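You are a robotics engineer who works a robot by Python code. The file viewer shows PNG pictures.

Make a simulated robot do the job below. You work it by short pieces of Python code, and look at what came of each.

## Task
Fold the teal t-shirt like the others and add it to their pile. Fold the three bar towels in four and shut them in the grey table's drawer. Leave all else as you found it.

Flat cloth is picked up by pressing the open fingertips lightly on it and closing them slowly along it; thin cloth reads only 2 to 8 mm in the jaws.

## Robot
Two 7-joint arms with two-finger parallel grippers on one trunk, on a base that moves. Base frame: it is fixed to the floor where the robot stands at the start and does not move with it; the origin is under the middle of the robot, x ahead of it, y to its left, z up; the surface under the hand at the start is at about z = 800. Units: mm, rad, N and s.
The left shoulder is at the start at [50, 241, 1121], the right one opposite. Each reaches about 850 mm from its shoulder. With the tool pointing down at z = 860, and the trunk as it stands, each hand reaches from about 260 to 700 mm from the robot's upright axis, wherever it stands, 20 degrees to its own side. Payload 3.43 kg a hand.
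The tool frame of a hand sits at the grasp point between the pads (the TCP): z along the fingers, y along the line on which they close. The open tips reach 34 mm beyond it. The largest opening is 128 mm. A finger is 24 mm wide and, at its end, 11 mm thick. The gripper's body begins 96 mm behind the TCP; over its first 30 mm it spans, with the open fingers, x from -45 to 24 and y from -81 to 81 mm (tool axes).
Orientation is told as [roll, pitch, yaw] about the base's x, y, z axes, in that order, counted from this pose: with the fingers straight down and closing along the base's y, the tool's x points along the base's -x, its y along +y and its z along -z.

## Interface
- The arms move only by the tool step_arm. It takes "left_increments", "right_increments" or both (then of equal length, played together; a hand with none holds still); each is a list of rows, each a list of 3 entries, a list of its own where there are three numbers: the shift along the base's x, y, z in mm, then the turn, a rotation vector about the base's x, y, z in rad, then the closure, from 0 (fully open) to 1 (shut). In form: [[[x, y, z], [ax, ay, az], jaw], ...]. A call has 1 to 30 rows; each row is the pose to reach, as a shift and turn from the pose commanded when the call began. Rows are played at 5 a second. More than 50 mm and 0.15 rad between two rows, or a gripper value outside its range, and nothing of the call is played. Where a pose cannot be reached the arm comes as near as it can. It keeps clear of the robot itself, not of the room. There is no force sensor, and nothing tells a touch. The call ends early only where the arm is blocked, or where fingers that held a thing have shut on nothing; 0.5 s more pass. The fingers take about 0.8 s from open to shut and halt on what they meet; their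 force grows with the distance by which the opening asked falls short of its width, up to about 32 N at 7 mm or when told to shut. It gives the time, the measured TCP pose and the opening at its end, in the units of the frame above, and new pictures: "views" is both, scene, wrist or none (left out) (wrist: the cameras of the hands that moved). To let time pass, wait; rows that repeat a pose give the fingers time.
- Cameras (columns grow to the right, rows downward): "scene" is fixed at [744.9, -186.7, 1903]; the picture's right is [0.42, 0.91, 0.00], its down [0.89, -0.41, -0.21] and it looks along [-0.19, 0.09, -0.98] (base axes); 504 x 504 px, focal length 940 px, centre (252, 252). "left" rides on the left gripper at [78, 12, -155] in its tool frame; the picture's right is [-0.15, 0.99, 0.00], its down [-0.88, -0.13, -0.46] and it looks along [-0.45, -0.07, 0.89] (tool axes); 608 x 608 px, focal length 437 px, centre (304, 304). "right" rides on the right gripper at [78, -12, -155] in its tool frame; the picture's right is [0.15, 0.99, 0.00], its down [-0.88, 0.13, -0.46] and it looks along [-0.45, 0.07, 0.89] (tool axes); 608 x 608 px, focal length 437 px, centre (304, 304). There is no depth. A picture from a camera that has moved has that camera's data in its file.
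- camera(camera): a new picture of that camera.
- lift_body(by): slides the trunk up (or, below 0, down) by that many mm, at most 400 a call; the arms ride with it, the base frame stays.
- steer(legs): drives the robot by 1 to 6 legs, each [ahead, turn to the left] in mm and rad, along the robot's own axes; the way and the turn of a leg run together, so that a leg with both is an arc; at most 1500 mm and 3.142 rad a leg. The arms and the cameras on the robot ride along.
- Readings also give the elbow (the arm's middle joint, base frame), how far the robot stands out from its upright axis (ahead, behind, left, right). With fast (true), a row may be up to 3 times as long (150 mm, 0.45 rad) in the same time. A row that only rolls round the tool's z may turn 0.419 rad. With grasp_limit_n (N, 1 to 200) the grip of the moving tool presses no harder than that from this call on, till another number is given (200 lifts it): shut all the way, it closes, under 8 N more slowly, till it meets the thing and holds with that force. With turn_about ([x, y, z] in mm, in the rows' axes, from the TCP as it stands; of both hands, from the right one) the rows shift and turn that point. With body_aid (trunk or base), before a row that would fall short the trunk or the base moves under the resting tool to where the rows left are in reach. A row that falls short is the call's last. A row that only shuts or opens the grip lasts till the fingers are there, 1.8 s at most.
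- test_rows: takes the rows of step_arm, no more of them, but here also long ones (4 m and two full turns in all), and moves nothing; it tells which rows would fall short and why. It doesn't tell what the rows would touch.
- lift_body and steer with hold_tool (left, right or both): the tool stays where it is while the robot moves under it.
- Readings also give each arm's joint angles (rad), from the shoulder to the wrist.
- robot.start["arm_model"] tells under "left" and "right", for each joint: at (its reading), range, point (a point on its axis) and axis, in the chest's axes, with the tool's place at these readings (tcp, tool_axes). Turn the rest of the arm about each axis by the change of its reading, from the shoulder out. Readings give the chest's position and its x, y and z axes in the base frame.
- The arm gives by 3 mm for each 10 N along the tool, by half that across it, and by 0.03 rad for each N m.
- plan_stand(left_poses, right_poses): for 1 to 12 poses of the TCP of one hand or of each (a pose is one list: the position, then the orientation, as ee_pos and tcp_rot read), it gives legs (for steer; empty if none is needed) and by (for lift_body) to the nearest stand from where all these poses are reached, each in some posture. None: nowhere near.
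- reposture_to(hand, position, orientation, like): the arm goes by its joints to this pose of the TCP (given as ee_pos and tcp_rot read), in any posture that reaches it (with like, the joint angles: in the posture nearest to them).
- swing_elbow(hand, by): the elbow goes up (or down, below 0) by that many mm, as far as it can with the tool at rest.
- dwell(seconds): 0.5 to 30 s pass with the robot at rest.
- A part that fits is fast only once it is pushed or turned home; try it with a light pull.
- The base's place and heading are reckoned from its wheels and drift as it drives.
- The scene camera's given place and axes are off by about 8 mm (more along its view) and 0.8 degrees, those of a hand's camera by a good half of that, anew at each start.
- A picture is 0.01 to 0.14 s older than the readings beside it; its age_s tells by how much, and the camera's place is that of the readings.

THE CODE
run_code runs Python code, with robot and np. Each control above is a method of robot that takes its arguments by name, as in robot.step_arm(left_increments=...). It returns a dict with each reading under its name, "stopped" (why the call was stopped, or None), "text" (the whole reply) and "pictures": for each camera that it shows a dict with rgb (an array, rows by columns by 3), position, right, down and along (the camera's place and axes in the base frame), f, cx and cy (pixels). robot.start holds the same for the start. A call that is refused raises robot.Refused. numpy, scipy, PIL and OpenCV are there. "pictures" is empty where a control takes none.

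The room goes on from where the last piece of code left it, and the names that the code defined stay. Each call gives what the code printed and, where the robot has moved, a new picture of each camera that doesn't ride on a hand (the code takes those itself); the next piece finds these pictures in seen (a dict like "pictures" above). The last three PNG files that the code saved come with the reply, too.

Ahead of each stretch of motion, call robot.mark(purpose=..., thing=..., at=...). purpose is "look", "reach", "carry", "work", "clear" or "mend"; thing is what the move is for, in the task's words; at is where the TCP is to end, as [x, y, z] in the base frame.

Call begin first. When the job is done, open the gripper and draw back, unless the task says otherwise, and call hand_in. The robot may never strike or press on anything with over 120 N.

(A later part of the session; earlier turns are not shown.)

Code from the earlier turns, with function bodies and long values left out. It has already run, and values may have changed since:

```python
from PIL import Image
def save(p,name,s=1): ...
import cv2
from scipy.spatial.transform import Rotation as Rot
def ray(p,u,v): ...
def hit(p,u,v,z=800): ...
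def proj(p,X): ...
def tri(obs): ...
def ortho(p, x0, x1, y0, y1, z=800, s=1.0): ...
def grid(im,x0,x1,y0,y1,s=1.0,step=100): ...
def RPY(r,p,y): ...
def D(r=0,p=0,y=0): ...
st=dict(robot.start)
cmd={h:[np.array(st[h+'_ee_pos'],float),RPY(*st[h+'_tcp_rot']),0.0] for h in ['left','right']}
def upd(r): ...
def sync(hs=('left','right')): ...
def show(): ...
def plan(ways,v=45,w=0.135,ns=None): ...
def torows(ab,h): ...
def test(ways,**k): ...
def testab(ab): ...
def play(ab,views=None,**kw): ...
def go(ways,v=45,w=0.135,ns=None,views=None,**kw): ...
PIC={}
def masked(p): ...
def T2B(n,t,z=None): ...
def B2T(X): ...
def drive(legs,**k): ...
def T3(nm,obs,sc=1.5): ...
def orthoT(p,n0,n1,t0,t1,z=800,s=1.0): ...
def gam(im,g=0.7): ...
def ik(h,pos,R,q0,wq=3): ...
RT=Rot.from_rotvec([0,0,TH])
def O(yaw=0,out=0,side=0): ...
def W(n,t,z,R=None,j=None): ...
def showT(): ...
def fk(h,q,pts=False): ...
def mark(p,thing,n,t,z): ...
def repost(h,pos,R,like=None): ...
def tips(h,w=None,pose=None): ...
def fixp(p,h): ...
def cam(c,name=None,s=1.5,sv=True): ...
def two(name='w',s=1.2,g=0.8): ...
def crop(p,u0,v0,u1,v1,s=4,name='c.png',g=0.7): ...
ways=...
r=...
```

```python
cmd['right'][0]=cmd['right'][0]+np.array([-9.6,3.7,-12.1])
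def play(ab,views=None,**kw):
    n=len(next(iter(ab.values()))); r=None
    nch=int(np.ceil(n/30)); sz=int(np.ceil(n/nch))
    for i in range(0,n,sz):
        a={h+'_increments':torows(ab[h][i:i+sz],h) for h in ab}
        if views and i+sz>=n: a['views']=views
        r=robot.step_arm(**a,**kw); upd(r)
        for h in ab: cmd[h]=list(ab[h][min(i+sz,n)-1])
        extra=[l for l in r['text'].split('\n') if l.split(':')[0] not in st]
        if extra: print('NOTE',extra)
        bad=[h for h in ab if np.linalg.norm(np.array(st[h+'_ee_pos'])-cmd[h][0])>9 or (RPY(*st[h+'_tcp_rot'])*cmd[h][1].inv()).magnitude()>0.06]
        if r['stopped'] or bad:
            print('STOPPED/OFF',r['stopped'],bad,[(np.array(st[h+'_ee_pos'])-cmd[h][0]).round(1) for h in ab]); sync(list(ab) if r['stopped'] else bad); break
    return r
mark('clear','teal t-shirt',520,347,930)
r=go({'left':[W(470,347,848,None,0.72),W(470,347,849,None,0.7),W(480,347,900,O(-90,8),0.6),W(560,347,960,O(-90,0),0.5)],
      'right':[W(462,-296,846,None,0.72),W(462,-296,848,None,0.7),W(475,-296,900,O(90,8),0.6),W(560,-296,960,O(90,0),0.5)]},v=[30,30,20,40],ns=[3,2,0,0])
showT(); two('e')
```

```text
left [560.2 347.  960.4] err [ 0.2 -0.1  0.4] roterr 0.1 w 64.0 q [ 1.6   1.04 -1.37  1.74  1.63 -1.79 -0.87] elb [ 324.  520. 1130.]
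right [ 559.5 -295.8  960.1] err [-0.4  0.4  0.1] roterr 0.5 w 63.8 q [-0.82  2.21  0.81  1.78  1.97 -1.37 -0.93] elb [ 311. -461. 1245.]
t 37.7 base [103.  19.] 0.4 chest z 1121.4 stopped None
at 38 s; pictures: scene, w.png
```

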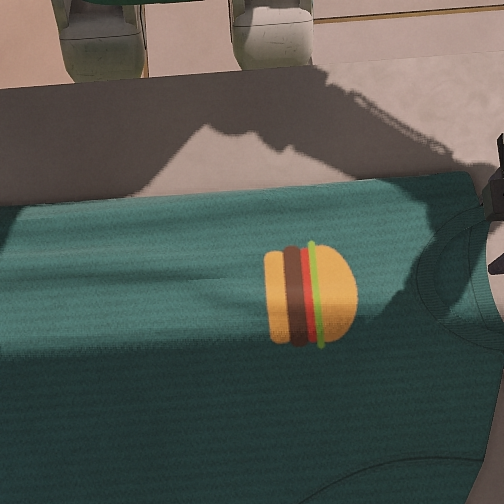

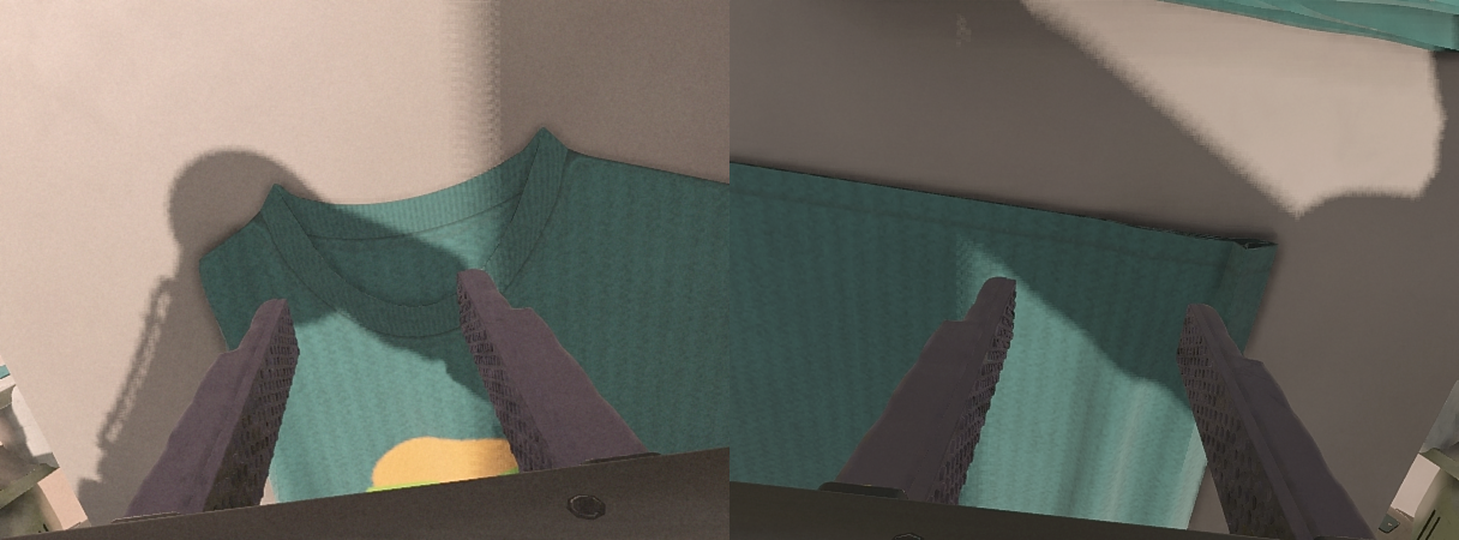

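```python
SOFF=T2B(9,-4,0)
def scam(name=None):
    p=dict(robot.camera(camera='scene')['pictures']['scene']); p['position']=np.array(p['position'])+SOFF; PIC['S']=p
    if name: PIC[name]=p
    return p
def HT(p,u,v,z=800,sc=1): return B2T(hit(p,u/sc,v/sc,z)).round(1)
def handmask(p):
    q=dict(p); rgb=np.array(p['rgb']).copy(); rgb[372:]=0; q['rgb']=rgb; return q
def comp(ps,a,z=803,s=1.5,step=50,name='o.png',g=0.7):
    im=None
    for p in ps:
        o=orthoT(p if p['f']>900 else handmask(p),*a,z=z,s=s)
        if im is None: im=o
        else:
            m=cv2.dilate((im.sum(-1)==0).astype('uint8'),np.ones((5,5)))>0; m&=o.sum(-1)>0; im[m]=o[m]
    im=grid(gam(im,g),*a,s=s,step=step)
    if name: Image.fromarray(im).save(name)
    return im
S=scam(); comp([S,PIC['L'],PIC['R']],(380,900,-400,450),s=1.5)
for nm,uv in [('col1',(275,183)),('col2',(544,127)),('corner',(199,260)),('neck2',(568,150)),('sh',(729,183))]: print(nm,HT(PIC['L'],*uv,803,1.2))
for nm,uv in [('corner',(1278-729.6,243)),('hem',(1,163)),('side',(1188-729.6,525))]: print(nm,HT(PIC['R'],*uv,803,1.2))
print(HT(S,0,207,803),HT(S,250,189,803),HT(S,468,171,803),HT(S,311,240,803),HT(S,322,348,803))
```

```text
col1 [509.2 386.4 803. ]
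col2 [660.8 393.4 803. ]
corner [453.1 349.4 803. ]
neck2 [674.  379.6 803. ]
sh [765.1 348.4 803. ]
corner [ 453.3 -310.   803. ]
hem [ 769.8 -307.7  803. ]
side [454.6 -81.3 803. ]
[ 453.7 -205.2  803. ] [457.6  97.9 803. ] [458.1 364.7 803. ] [527.3 165.3 803. ] [657.5 165.1 803. ]
at 38 s; pictures: o.png
```

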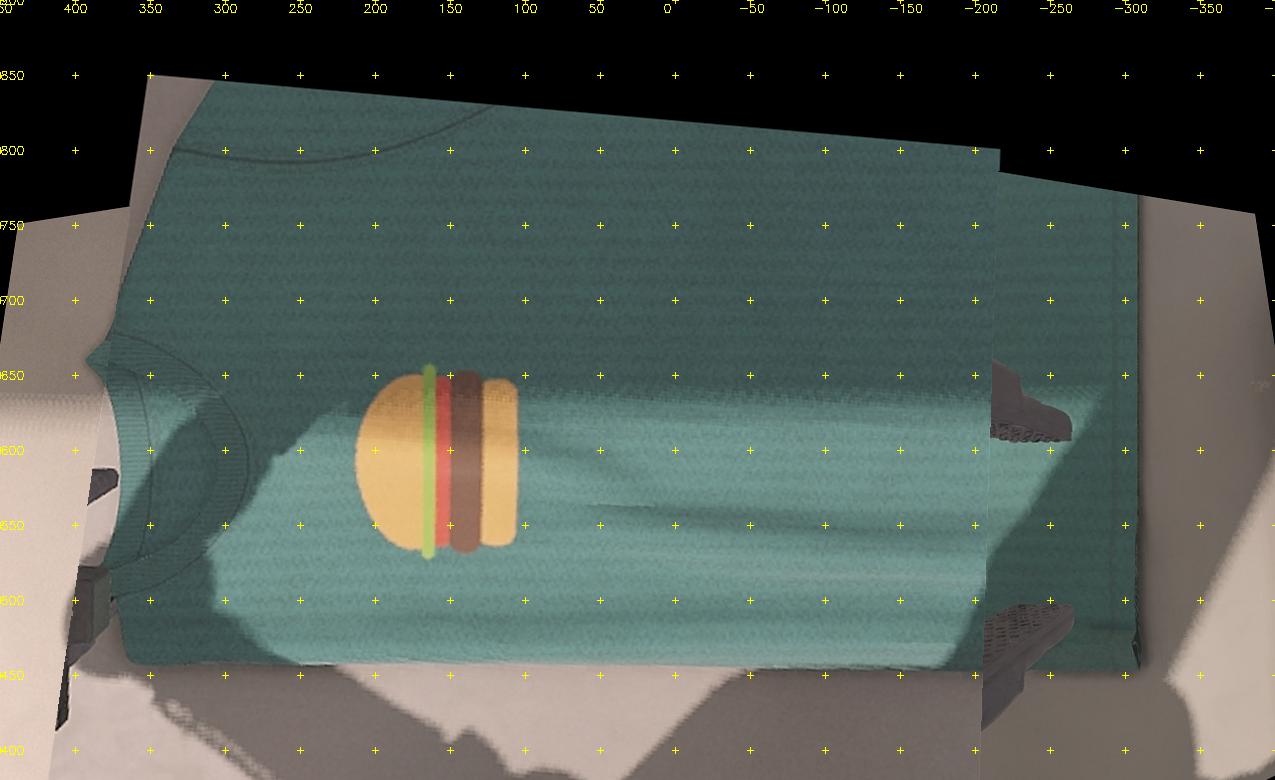

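```python
def both(seq,tl,tr,yl=-90,yr=90):
    return {'left':[W(n,tl,z,None if o is None else O(yl,o),j) for n,z,o,j in seq],'right':[W(n,tr,z,None if o is None else O(yr,o),j) for n,z,o,j in seq]}
full=[(700,900,0,.5),(725,850,0,None),(725,834,0,None),(697,834,0,1),(650,925,0,1),(590,1000,0,1),(480,1055,0,1),(700,846,-6,1),(725,850,-4,.7),(700,920,0,.5)]
r=test(both(full,341,-291))
if 'every row' in r['text']:
    mark('reach','teal t-shirt',725,341,834)
    go(both([(710,885,0,.5),(725,850,0,None),(725,833.5,0,None)],341,-291),v=[42,25,7]); showT(); two('f')
```

```text
27 rows: right hand would fall short: row 4, 5, 6, 7, 8, 9, 23, 24, 25, 26, 27 (row 4: joint 1, 2 at its end (1 is at the shoulder); short by 13.0 mm and 0.0 rad; another posture of the arm reaches the last pose; with body_aid the robot looks for a place from which the rows are in reach)
at 38 s; pictures: scene
```

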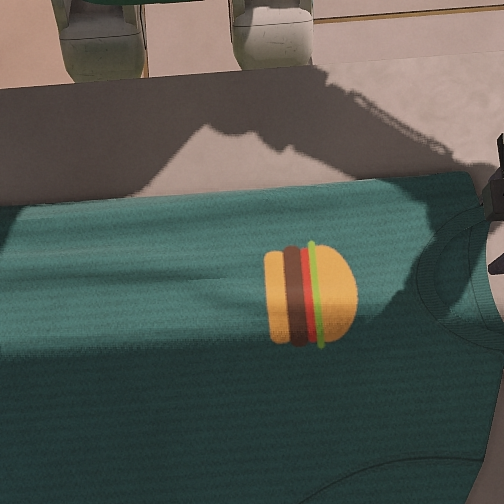

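```python
q,e=ik('right',T2B(700,-291,940),O(90),np.array([1.5,0.6,-1.4,1.0,1.55,-1.7,-1.1])); print(q.round(2),e)
q0=np.array(st['right_joint angles'])
for a in np.linspace(0,1,6):
    p,Rt,pts=fk('right',q0+(q-q0)*a,True); print(B2T(p).round(),B2T(pts[3]).round())
mark('reach','teal t-shirt',700,-291,940)
try:
    repost('right',T2B(700,-291,940),O(90),q); showT()
    r=test(both(full,341,-291))
except robot.Refused as e: print(e)
```

```text
[ 1.59  0.63 -1.41  1.03  1.49 -1.73 -1.17] 0.0033046900227007435
[ 559. -296.  960.] [ 311. -461. 1246.]
[ 537. -476.  985.] [ 211. -513. 1215.]
[ 507. -533.  916.] [ 178. -532. 1125.]
[ 547. -469.  843.] [ 233. -514. 1048.]
[ 626. -361.  846.] [ 337. -463. 1045.]
[ 700. -291.  940.] [ 419. -388. 1130.]
left [560.1 346.9 960.1] err [ 0.1 -0.1  0.1] roterr 0.1 w 64.0 q [ 1.6   1.05 -1.37  1.75  1.62 -1.78 -0.87] elb [ 323.  520. 1130.]
right [ 700.1 -291.1  939.9] err [ 0.1 -0.1 -0.1] roterr 0.1 w 63.8 q [ 1.56  0.63 -1.35  1.03  1.45 -1.75 -1.18] elb [ 420. -387. 1124.]
t 42.9 base [103.  19.] 0.4 chest z 1121.5 stopped None
27 rows: every row is in reach
at 43 s; pictures: scene
```

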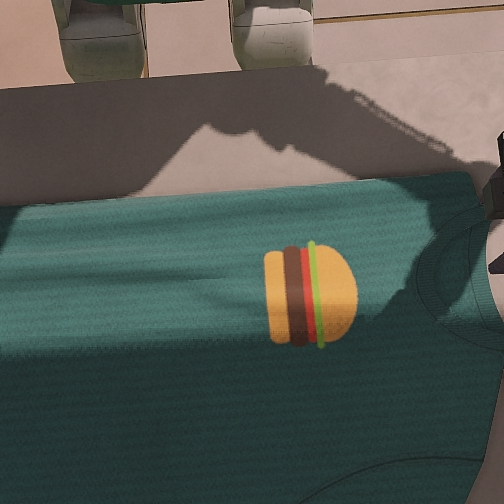

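```python
p=cam('right','r4',1.2)
mark('reach','teal t-shirt',725,341,834)
go(both([(712,885,0,.5),(725,850,0,None),(725,833.5,0,None)],341,-291),v=[42,25,7]); showT(); two('f')
print(HT(p,0,0,830),HT(p,608,0,830))
```

```text
left [725.4 341.4 836.7] err [0.6 0.2 3.2] roterr 0.2 w 64.0 q [ 1.44  0.51 -1.45  0.78  1.45 -1.52 -1.32] elb [ 430.  397. 1087.]
right [ 725.6 -291.3  836.8] err [ 0.4 -0.5  3.3] roterr 0.1 w 63.6 q [ 1.4   0.52 -1.37  0.82  1.38 -1.56 -1.28] elb [ 433. -358. 1079.]
t 45.3 base [103.  19.] 0.4 chest z 1121.2 stopped None
[ 869.6 -380.3  830. ] [ 567.8 -425.7  830. ]
at 45 s; pictures: scene, r4.png, w.png
```

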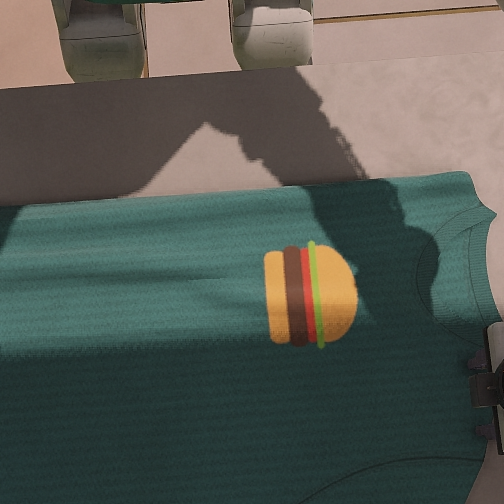

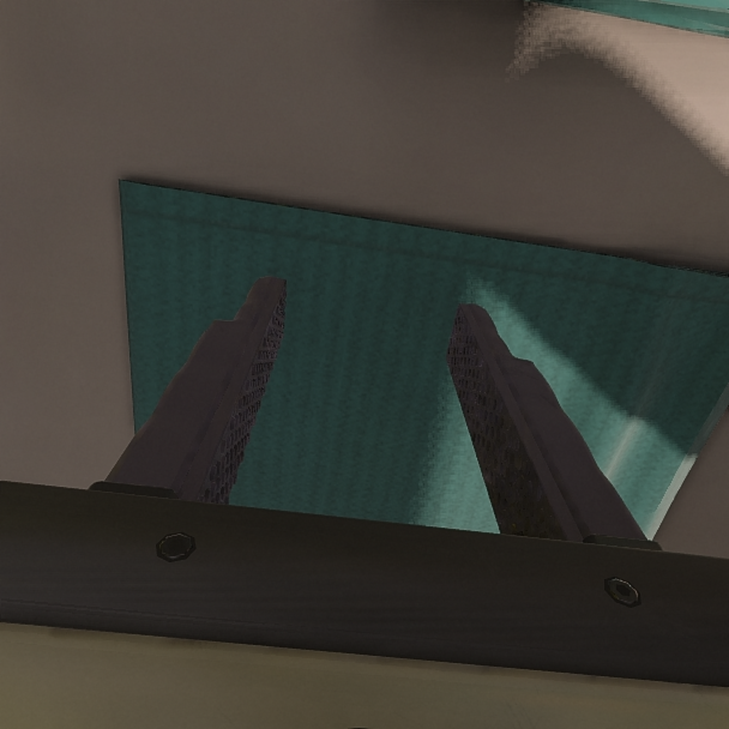

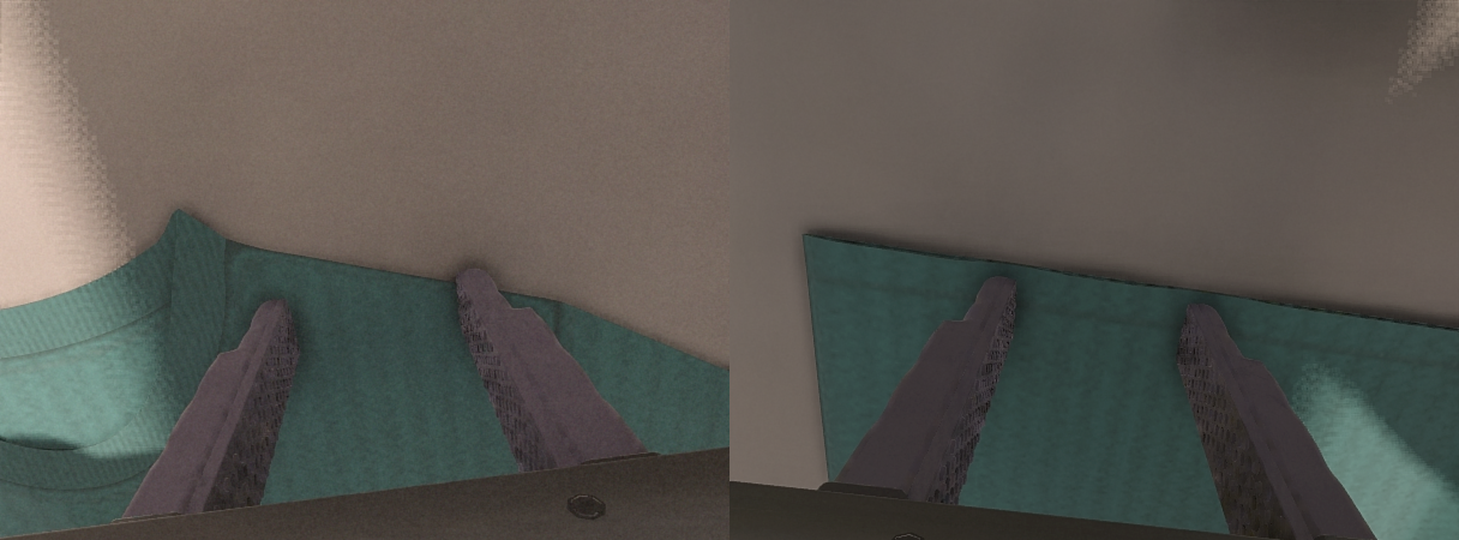

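```python
mark('work','teal t-shirt',697,341,834)
go(both([(724.5,833.6,None,.545),(699,834,None,1),(697,834.2,None,1),(697,834.6,None,1)],341,-291),ns=[1,11,1,2]); showT()
if min(st['left_grip_width'],st['right_grip_width'])>2:
    mark('work','teal t-shirt',480,344,1057)
    go(both([(690,860,None,1),(650,925,0,1),(590,1000,0,1),(480,1057,0,1)],344,-294),v=[14,24,26,26]); showT()
two('g')
```

```text
left [698.4 340.8 836.9] err [ 1.3 -0.6  2.3] roterr 0.5 w 4.6 q [ 1.44  0.64 -1.48  1.02  1.48 -1.52 -1.21] elb [ 410.  431. 1088.]
right [ 697.9 -291.   837. ] err [ 0.9 -0.3  2.4] roterr 0.5 w 6.7 q [ 1.4   0.65 -1.4   1.06  1.42 -1.55 -1.16] elb [ 413. -392. 1080.]
t 49.0 base [103.  19.] 0.4 chest z 1121.2 stopped None
left [ 479.9  344.1 1057.3] err [-0.   0.1  0.3] roterr 0.1 w 4.6 q [ 1.87  1.16 -1.35  1.94  1.88 -1.98 -0.72] elb [ 286.  537. 1168.]
right [ 479.6 -294.5 1056.8] err [-0.5 -0.4 -0.2] roterr 0.3 w 6.7 q [ 1.91  1.16 -1.39  1.97  1.9  -1.96 -0.68] elb [ 292. -498. 1172.]
t 52.5 base [103.  19.] 0.4 chest z 1121.9 stopped None
at 53 s; pictures: scene, w.png
```

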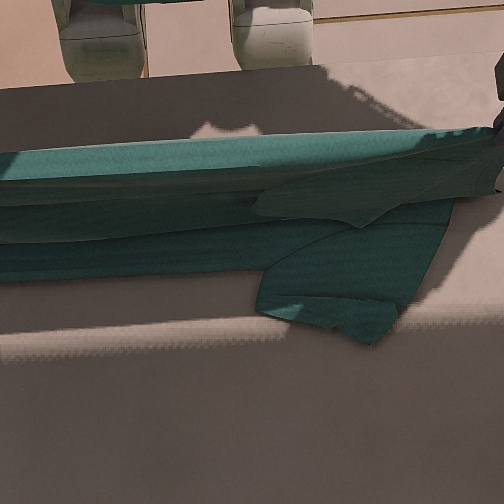

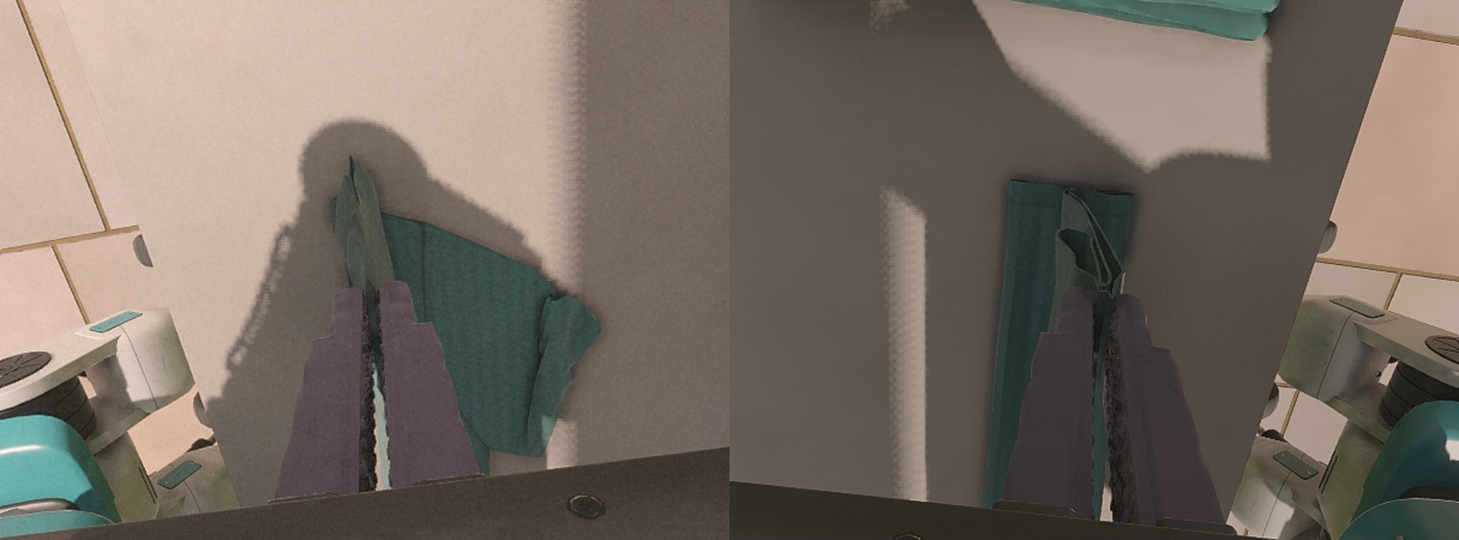

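```python
mark('work','teal t-shirt',700,344,846)
go(both([(484,1040,0,1),(672,862,-4,1),(700,847,-6,1)],344,-294),v=[12,19,12]); showT(); two('h')
```

```text
left [700.3 343.3 847.1] err [ 0.1 -0.7  0.1] roterr 0.4 w 4.6 q [ 1.48  0.53 -1.53  0.8   1.54 -1.62 -1.31] elb [ 429.  401. 1098.]
right [ 700.1 -293.9  847. ] err [0.1 0.  0. ] roterr 0.2 w 6.5 q [ 1.5   0.54 -1.58  0.83  1.59 -1.6  -1.27] elb [ 433. -363. 1103.]
t 57.0 base [103.  19.] 0.4 chest z 1121.2 stopped None
at 57 s; pictures: scene, w.png
```

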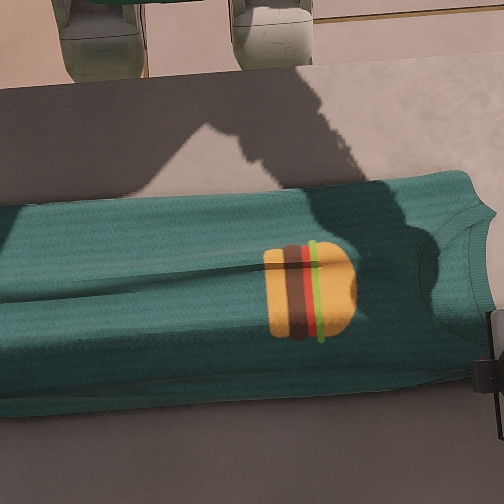

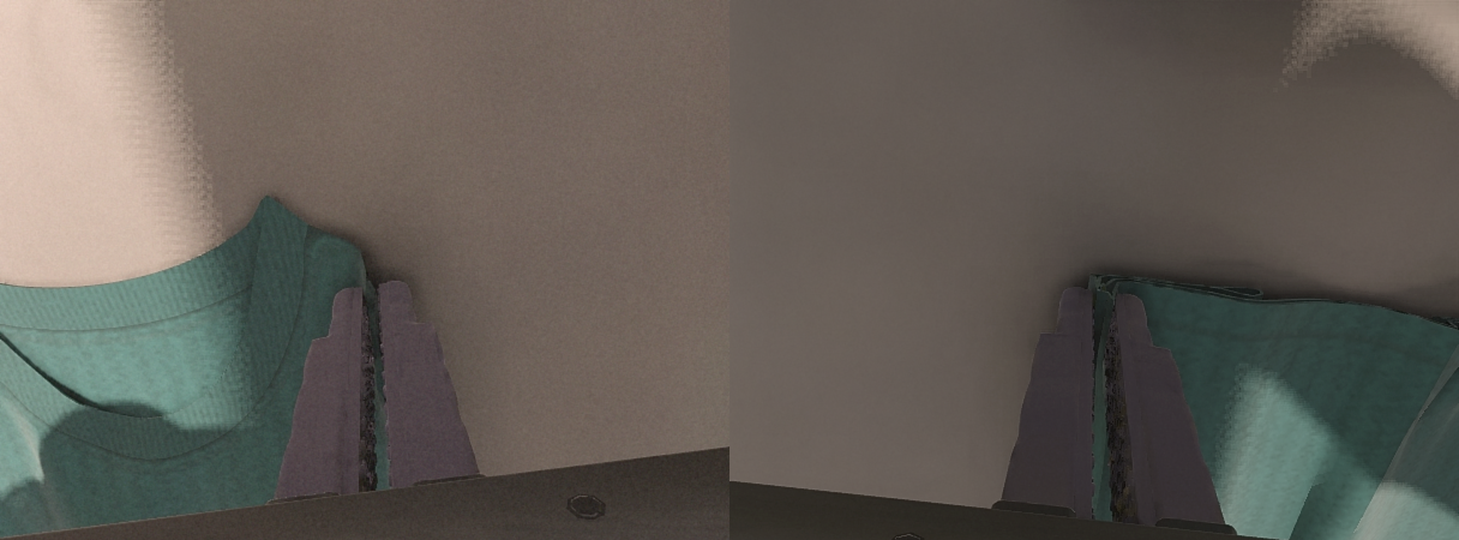

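```python
mark('work','teal t-shirt',719,344,845)
go(both([(719,845,-3,1)],344,-294),v=[7]); showT(); two('h')
```

```text
left [719.3 343.8 845.8] err [ 0.2 -0.3  0.8] roterr 0.2 w 4.6 q [ 1.48  0.49 -1.52  0.72  1.52 -1.57 -1.35] elb [ 434.  390. 1097.]
right [ 719.1 -293.9  845. ] err [0.1 0.1 0. ] roterr 0.2 w 6.7 q [ 1.5   0.51 -1.57  0.77  1.56 -1.55 -1.3 ] elb [ 438. -354. 1101.]
t 58.2 base [103.  19.] 0.4 chest z 1121.2 stopped None
at 58 s; pictures: scene, w.png
```

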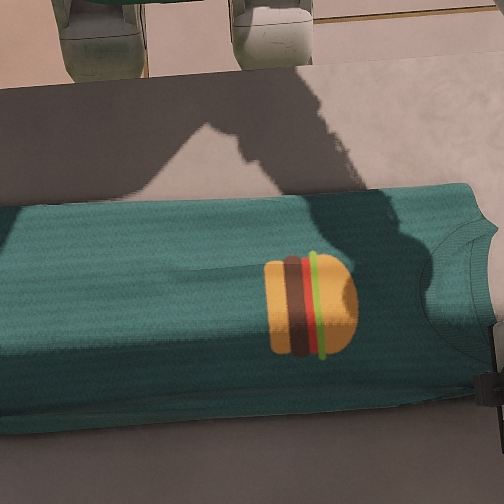

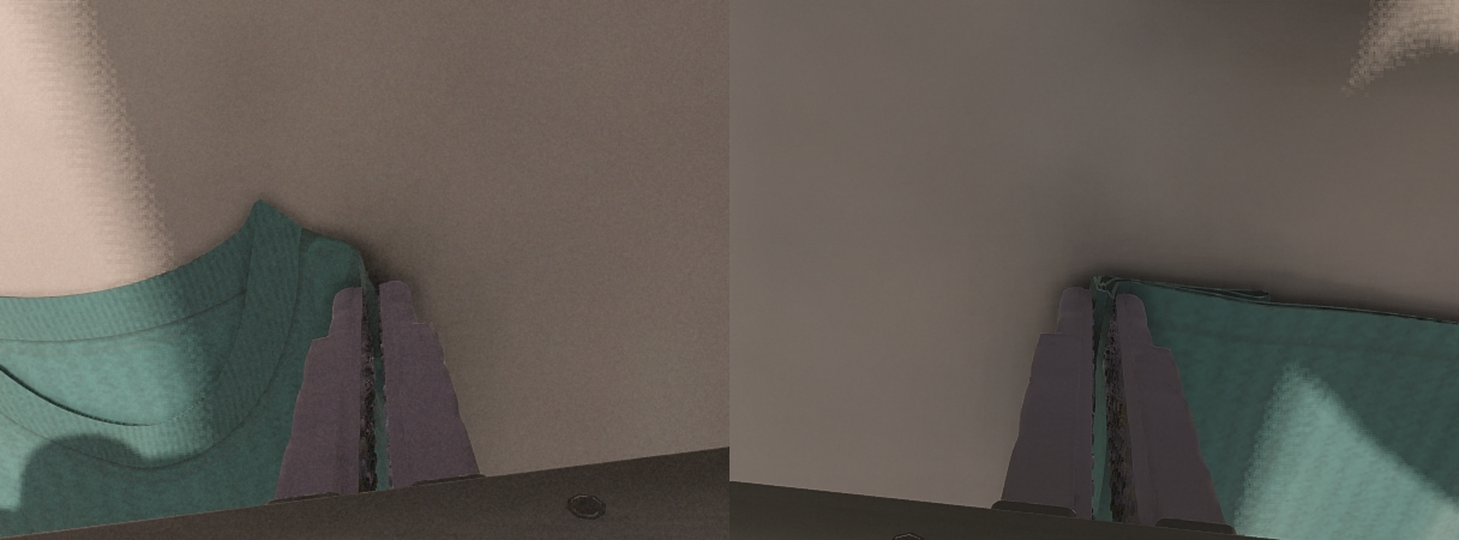

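```python
mark('clear','teal t-shirt',690,344,950)
go(both([(720,847,-2,.7),(728,849,0,.66),(735,858,0,.66),(728,890,0,.6),(690,950,0,.5)],344,-294),v=[10,10,8,20,35],ns=[3,2,0,0,0]); showT(); two('i')
S=scam(); comp([S,PIC['L'],PIC['R']],(380,850,-400,450),s=1.5);
```

```text
left [690.  344.1 950.3] err [0.1 0.1 0.3] roterr 0.3 w 64.3 q [ 1.66  0.66 -1.51  1.06  1.57 -1.71 -1.19] elb [ 408.  438. 1145.]
right [ 689.8 -294.9  950. ] err [-0.5 -0.8  0. ] roterr 0.2 w 63.8 q [ 1.69  0.68 -1.57  1.1   1.62 -1.68 -1.14] elb [ 409. -400. 1152.]
t 61.3 base [103.  19.] 0.4 chest z 1121.2 stopped None
at 61 s; pictures: scene, w.png, o.png
```

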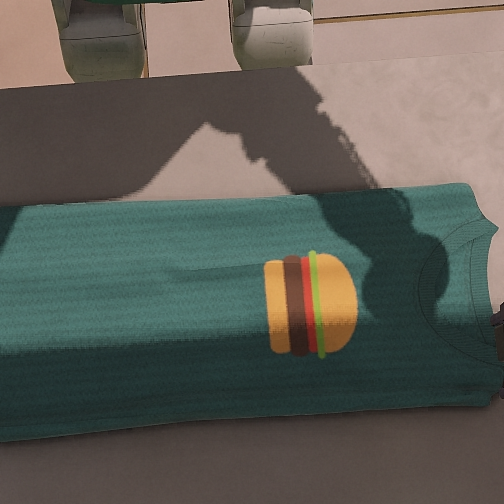

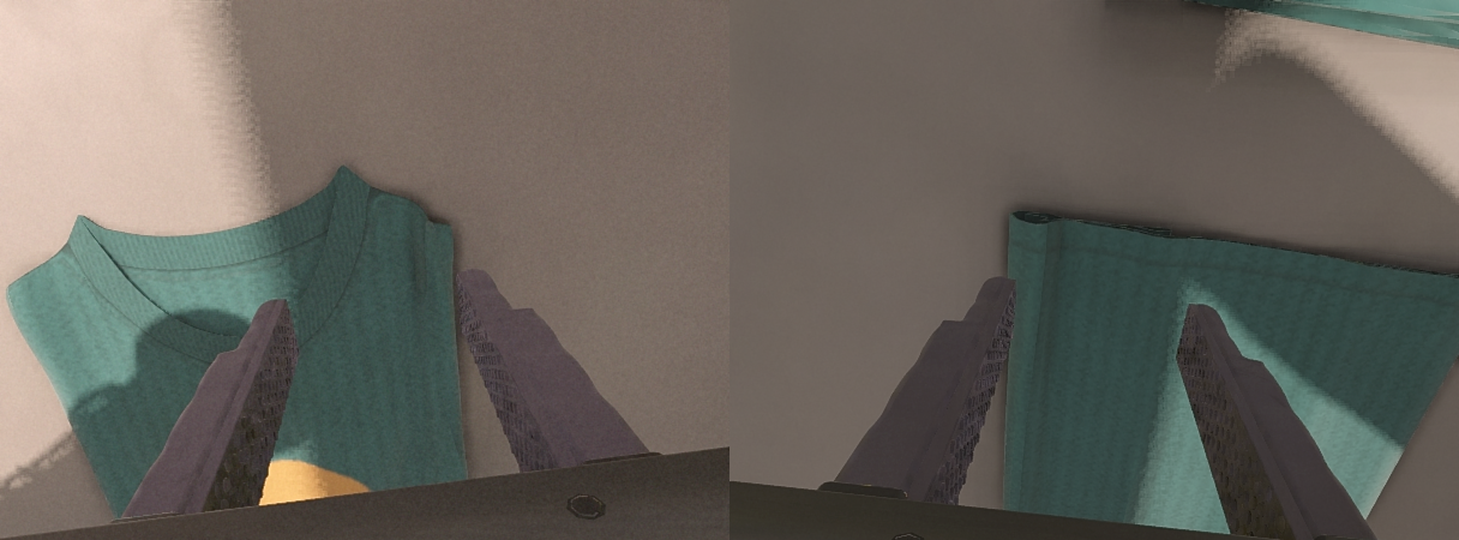

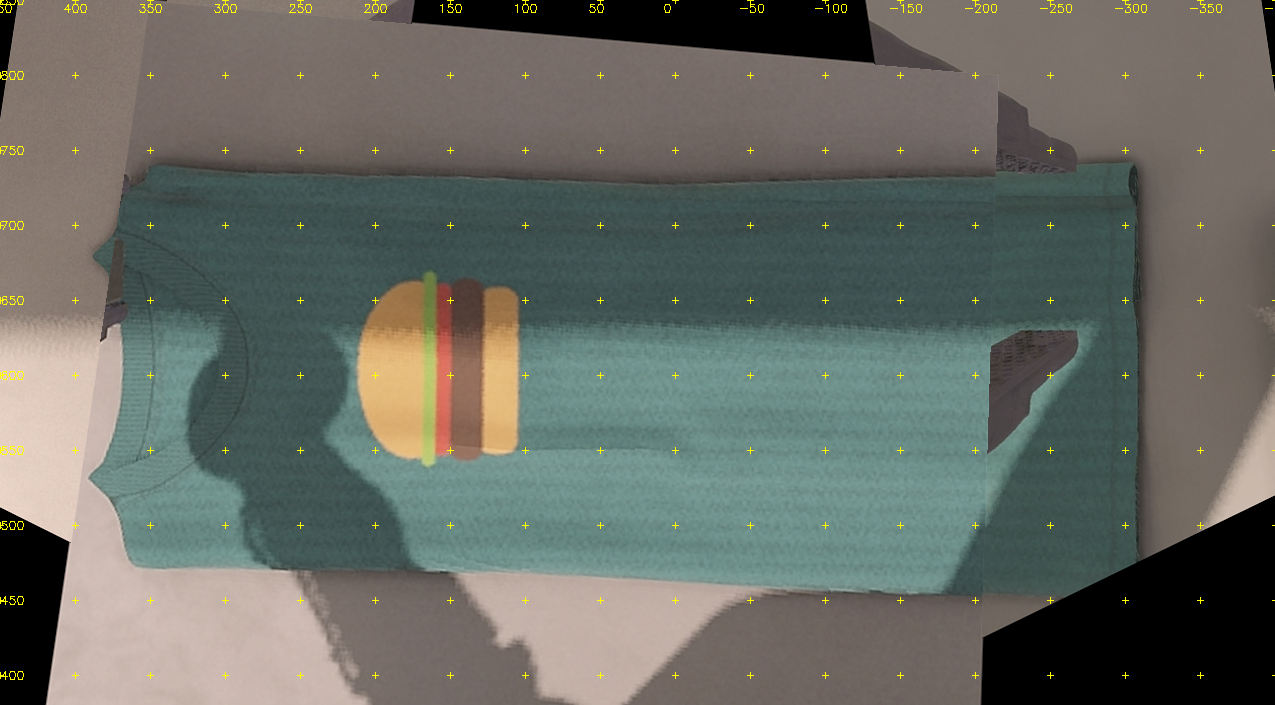

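```python
a=crop(PIC['gL'],0,120,260,440,3,None); b=crop(PIC['gR'],348,120,608,440,3,None)
Image.fromarray(np.hstack([a,b])).save('c.png')
a=crop(PIC['eL'],0,250,130,450,4,None); b=crop(PIC['eR'],478,250,608,450,4,None); c=crop(PIC['l3'],0,250,130,450,4,None)
Image.fromarray(np.hstack([a,b,c])).save('d.png')
for z in [600,650,700,750,800,850]:
    print(z,'plateL',HT(PIC['gL'],116,321,z,1.2),'plateR',HT(PIC['gR'],1358-729.6,307,z,1.2),'plate2L',HT(PIC['gL'],180,474,z,1.2),'plate2R',HT(PIC['gR'],1295-729.6,467,z,1.2),'| hipL out',HT(PIC['gL'],165,309,z,1.2))
```

```text
600 plateL [135.  214.2 600. ] plateR [ 138.3 -186.2  600. ] plate2L [138.7 -33.1 600. ] plate2R [136.6  64.2 600. ] | hipL out [201.4 220.6 600. ]
650 plateL [163.9 231.1 650. ] plateR [ 167.3 -201.4  650. ] plate2L [167.3   4.  650. ] plate2R [165.7  28.6 650. ] | hipL out [224.9 236.9 650. ]
700 plateL [192.9 248.  700. ] plateR [ 196.2 -216.5  700. ] plate2L [196.  41. 700.] plate2R [194.8  -7.1 700. ] | hipL out [248.5 253.3 700. ]
750 plateL [221.9 264.8 750. ] plateR [ 225.1 -231.7  750. ] plate2L [224.7  78.1 750. ] plate2R [223.8 -42.8 750. ] | hipL out [272.  269.7 750. ]
800 plateL [250.9 281.7 800. ] plateR [ 254.1 -246.9  800. ] plate2L [253.4 115.2 800. ] plate2R [252.9 -78.5 800. ] | hipL out [295.6 286.1 800. ]
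850 plateL [279.8 298.6 850. ] plateR [ 283.  -262.1  850. ] plate2L [282.  152.3 850. ] plate2R [ 282.  -114.1  850. ] | hipL out [319.1 302.4 850. ]
at 61 s; pictures: c.png, d.png
```

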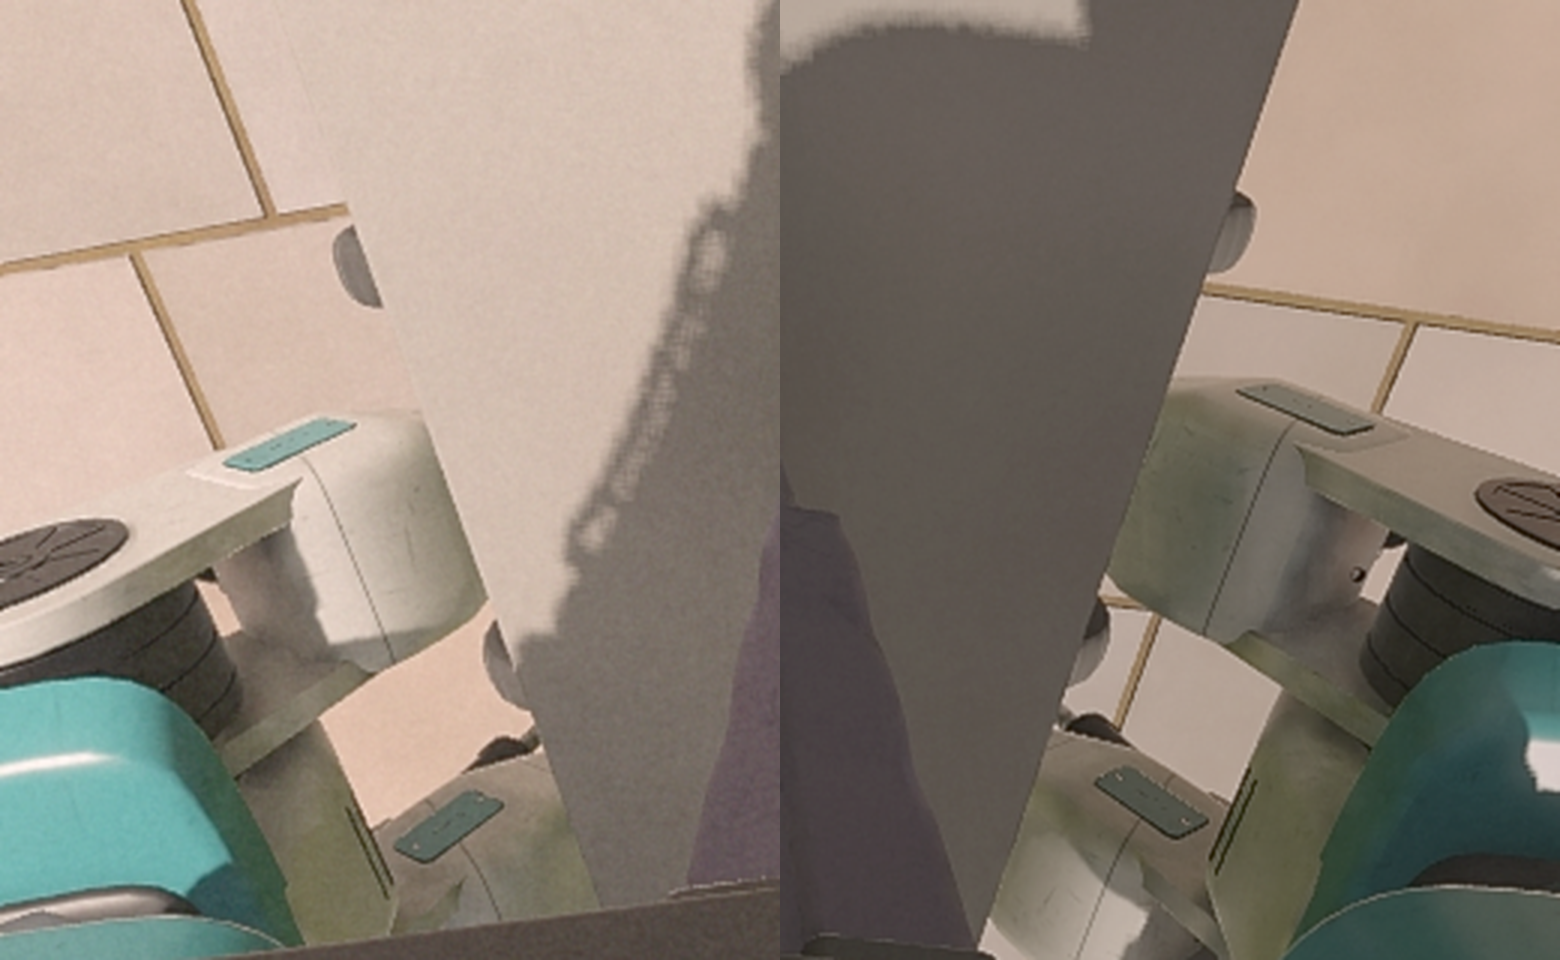

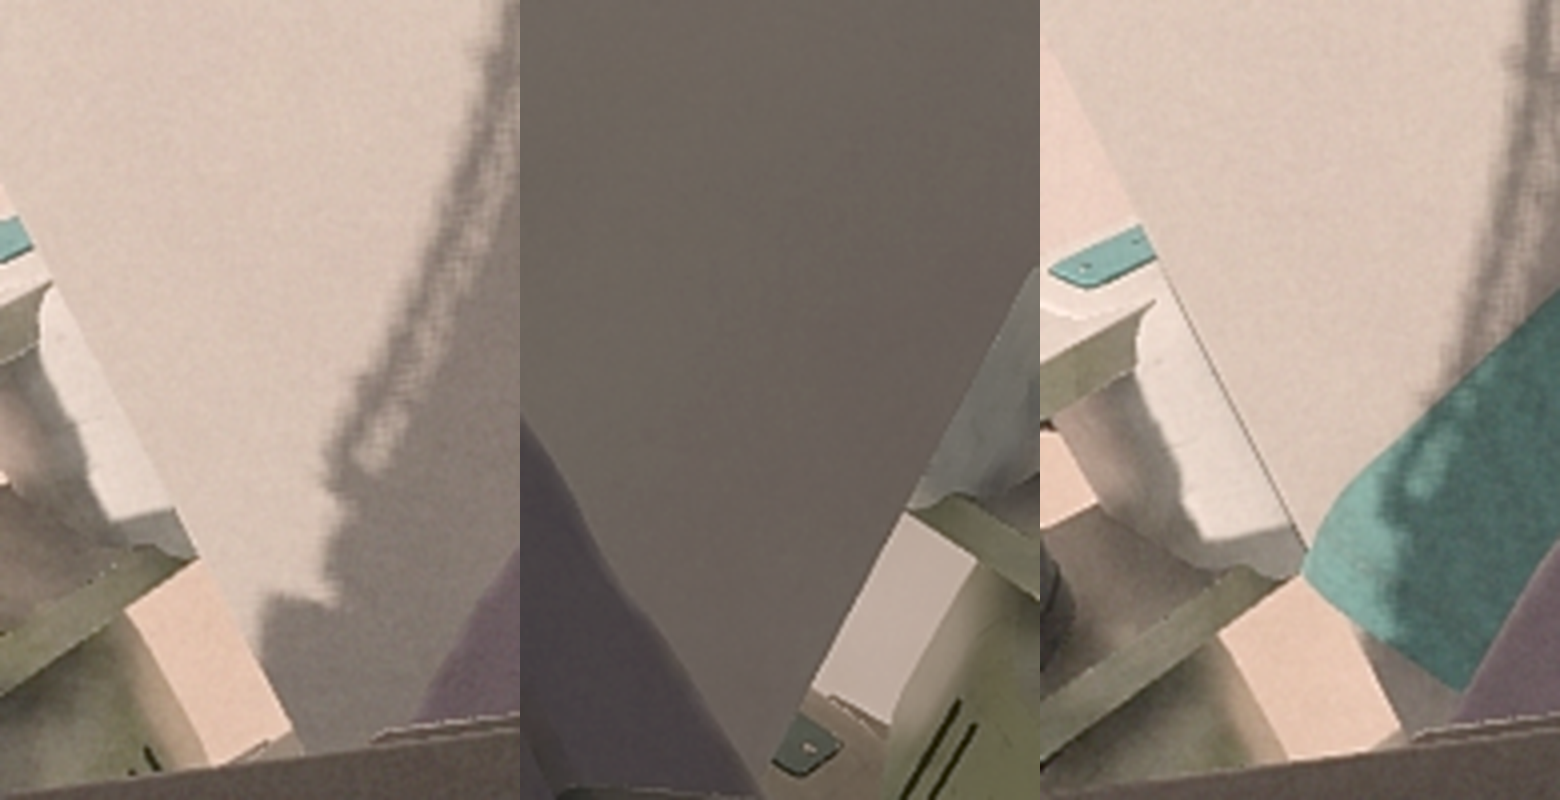

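```python
ways={'left':[W(483,33,890,O(0),.5),W(483,33,852),W(483,33,835)],'right':[W(700,33,890,O(180,10),.5),W(704,33,853),W(706,33,836.5)]}
r=test(ways,v=[42,25,7])
if 'every row' in r['text']:
    mark('reach','teal t-shirt',483,33,835)
    go(ways,v=[42,25,7]); showT(); two('j')
```

```text
17 rows: every row is in reach
left [483.8  32.9 838.8] err [ 0.7 -0.3  3.8] roterr 0.2 w 64.3 q [ 1.51  0.29 -1.65  1.83  1.49 -1.49  1.54] elb [ 455.  332. 1099.]
right [706.2  33.  839.9] err [ 0.2 -0.1  3.4] roterr 0.3 w 63.8 q [ 1.52 -0.04 -1.66  0.85  1.44 -1.37 -2.22] elb [ 465. -188. 1101.]
t 64.9 base [103.  19.] 0.4 chest z 1120.0 stopped None
at 65 s; pictures: scene, w.png
```

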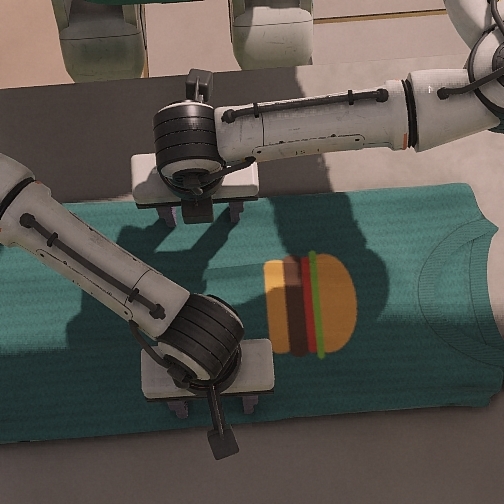

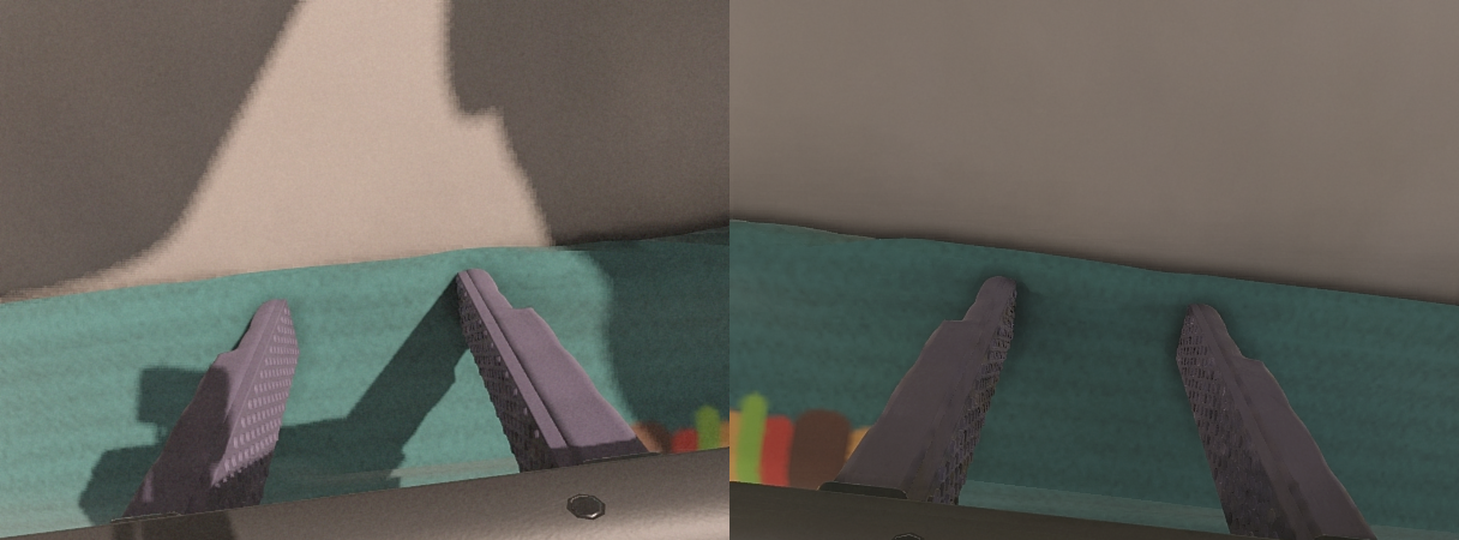

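```python
mark('work','teal t-shirt',483,33,836)
go({'left':[W(483,33,836,None,1),(None,None,None)],'right':[W(706,33,837.5,None,1),(None,None,None)]},ns=[7,1]); showT(); two('k')
if min(st['left_grip_width'],st['right_grip_width'])>3:
    mark('work','teal t-shirt',480,33,930)
    go({'left':[W(480,33,930)],'right':[W(707,33,931)]},v=18); showT(); two('l')
```

```text
left [483.8  32.8 839.2] err [ 0.7 -0.4  3.2] roterr 0.2 w 7.8 q [ 1.51  0.29 -1.65  1.83  1.48 -1.5   1.54] elb [ 455.  331. 1100.]
right [706.   33.5 840.3] err [0.2 0.5 2.8] roterr 0.5 w 7.8 q [ 1.51 -0.03 -1.65  0.87  1.44 -1.36 -2.21] elb [ 465. -192. 1101.]
t 69.6 base [103.  19.] 0.4 chest z 1119.7 stopped None
left [479.9  33.1 930.7] err [-0.1  0.1  0.7] roterr 0.2 w 7.8 q [ 1.64  0.29 -1.5   1.85  1.66 -1.64  1.55] elb [ 455.  332. 1145.]
right [707.2  32.4 931. ] err [ 0.  -0.7  0. ] roterr 0.2 w 7.8 q [ 1.66 -0.03 -1.58  0.87  1.5  -1.5  -2.24] elb [ 464. -191. 1148.]
t 71.5 base [103.  19.] 0.4 chest z 1122.3 stopped None
at 72 s; pictures: scene, w.png
```

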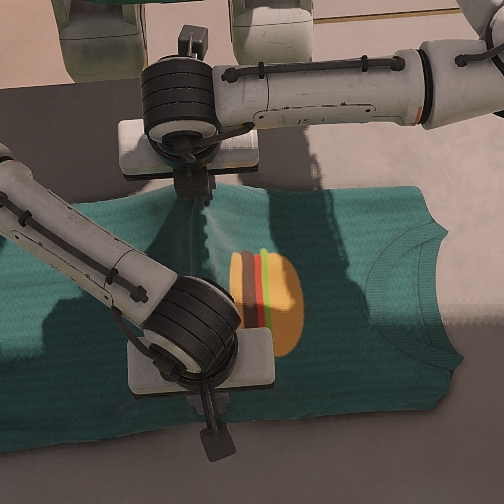

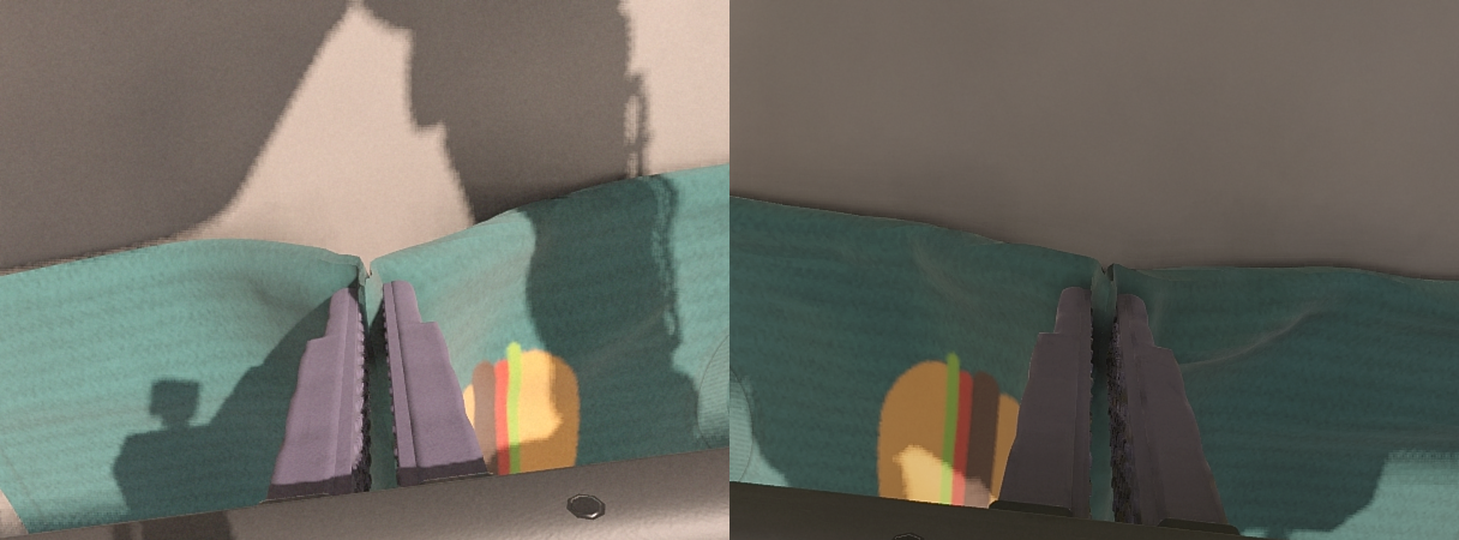

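```python
def lift(by,**k):
    z0=st['chest position'][2]; r=robot.lift_body(by=by,**k); upd(r); sync(); return r
mark('work','teal t-shirt',480,33,1030)
lift(100); showT()
def pairway(c,ang,sep,z,tiltR,out):
    # ang: direction from left hand to right hand (deg, table frame; 0=+n)
    d=np.array([np.cos(np.radians(ang)),np.sin(np.radians(ang))]); c=np.array(c,float)
    Rz=Rot.from_rotvec([0,0,np.radians(ang)])
    Rl=RT*Rz*Rot.from_rotvec([np.radians(out),0,0])
    Rr=RT*Rz*Rot.from_rotvec([np.radians(out),0,0])*Rot.from_rotvec([0,-np.radians(tiltR),0])*Rot.from_rotvec([0,0,np.pi])
    pl=c-d*sep/2; pr=c+d*sep/2
    return W(pl[0],pl[1],z,Rl),W(pr[0],pr[1],z,Rr)
seq=[pairway((590,33),0,227,1110,10,0),pairway((575,33),0,227,1185,10,0),pairway((565,30),-22,227,1205,8,3),pairway((555,27),-45,227,1220,6,10),pairway((545,23),-68,227,1235,4,20),pairway((535,19),-90,228,1245,2,30)]
ways={'left':[s[0] for s in seq],'right':[s[1] for s in seq]}
r=test(ways,v=22,w=0.09)
```

```text
left [ 480.3   33.3 1028.8] err [0. 0. 0.] roterr 0.0 w 7.8 q [ 1.66  0.29 -1.52  1.84  1.67 -1.62  1.55] elb [ 454.  333. 1247.]
right [ 707.4   32.6 1029.5] err [0. 0. 0.] roterr 0.0 w 7.8 q [ 1.66 -0.03 -1.59  0.87  1.51 -1.5  -2.24] elb [ 464. -191. 1247.]
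t 73.7 base [103.  19.] 0.4 chest z 1220.1 stopped None
28 rows: every row is in reach
at 74 s; pictures: scene
```

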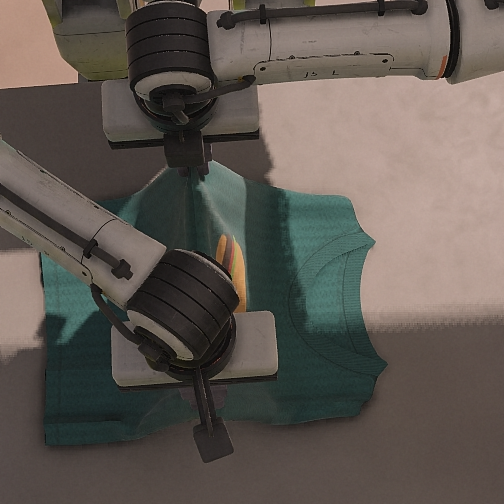

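```python
mark('work','teal t-shirt',535,133,1245)
go(ways,v=22,w=0.09); showT(); two('m')
```

```text
left [ 534.8  133.5 1245.9] err [-0.   0.5  0.9] roterr 0.2 w 7.3 q [ 2.22  0.6  -1.49  1.97  1.72 -1.66 -0.2 ] elb [ 364.  421. 1384.]
right [ 534.3  -94.8 1246.4] err [-0.6  0.4  1.4] roterr 0.4 w 7.1 q [ 2.15  0.58 -1.41  1.96  1.69 -1.77 -0.17] elb [ 382. -375. 1371.]
t 79.9 base [103.  19.] 0.4 chest z 1221.2 stopped None
at 80 s; pictures: scene, w.png
```

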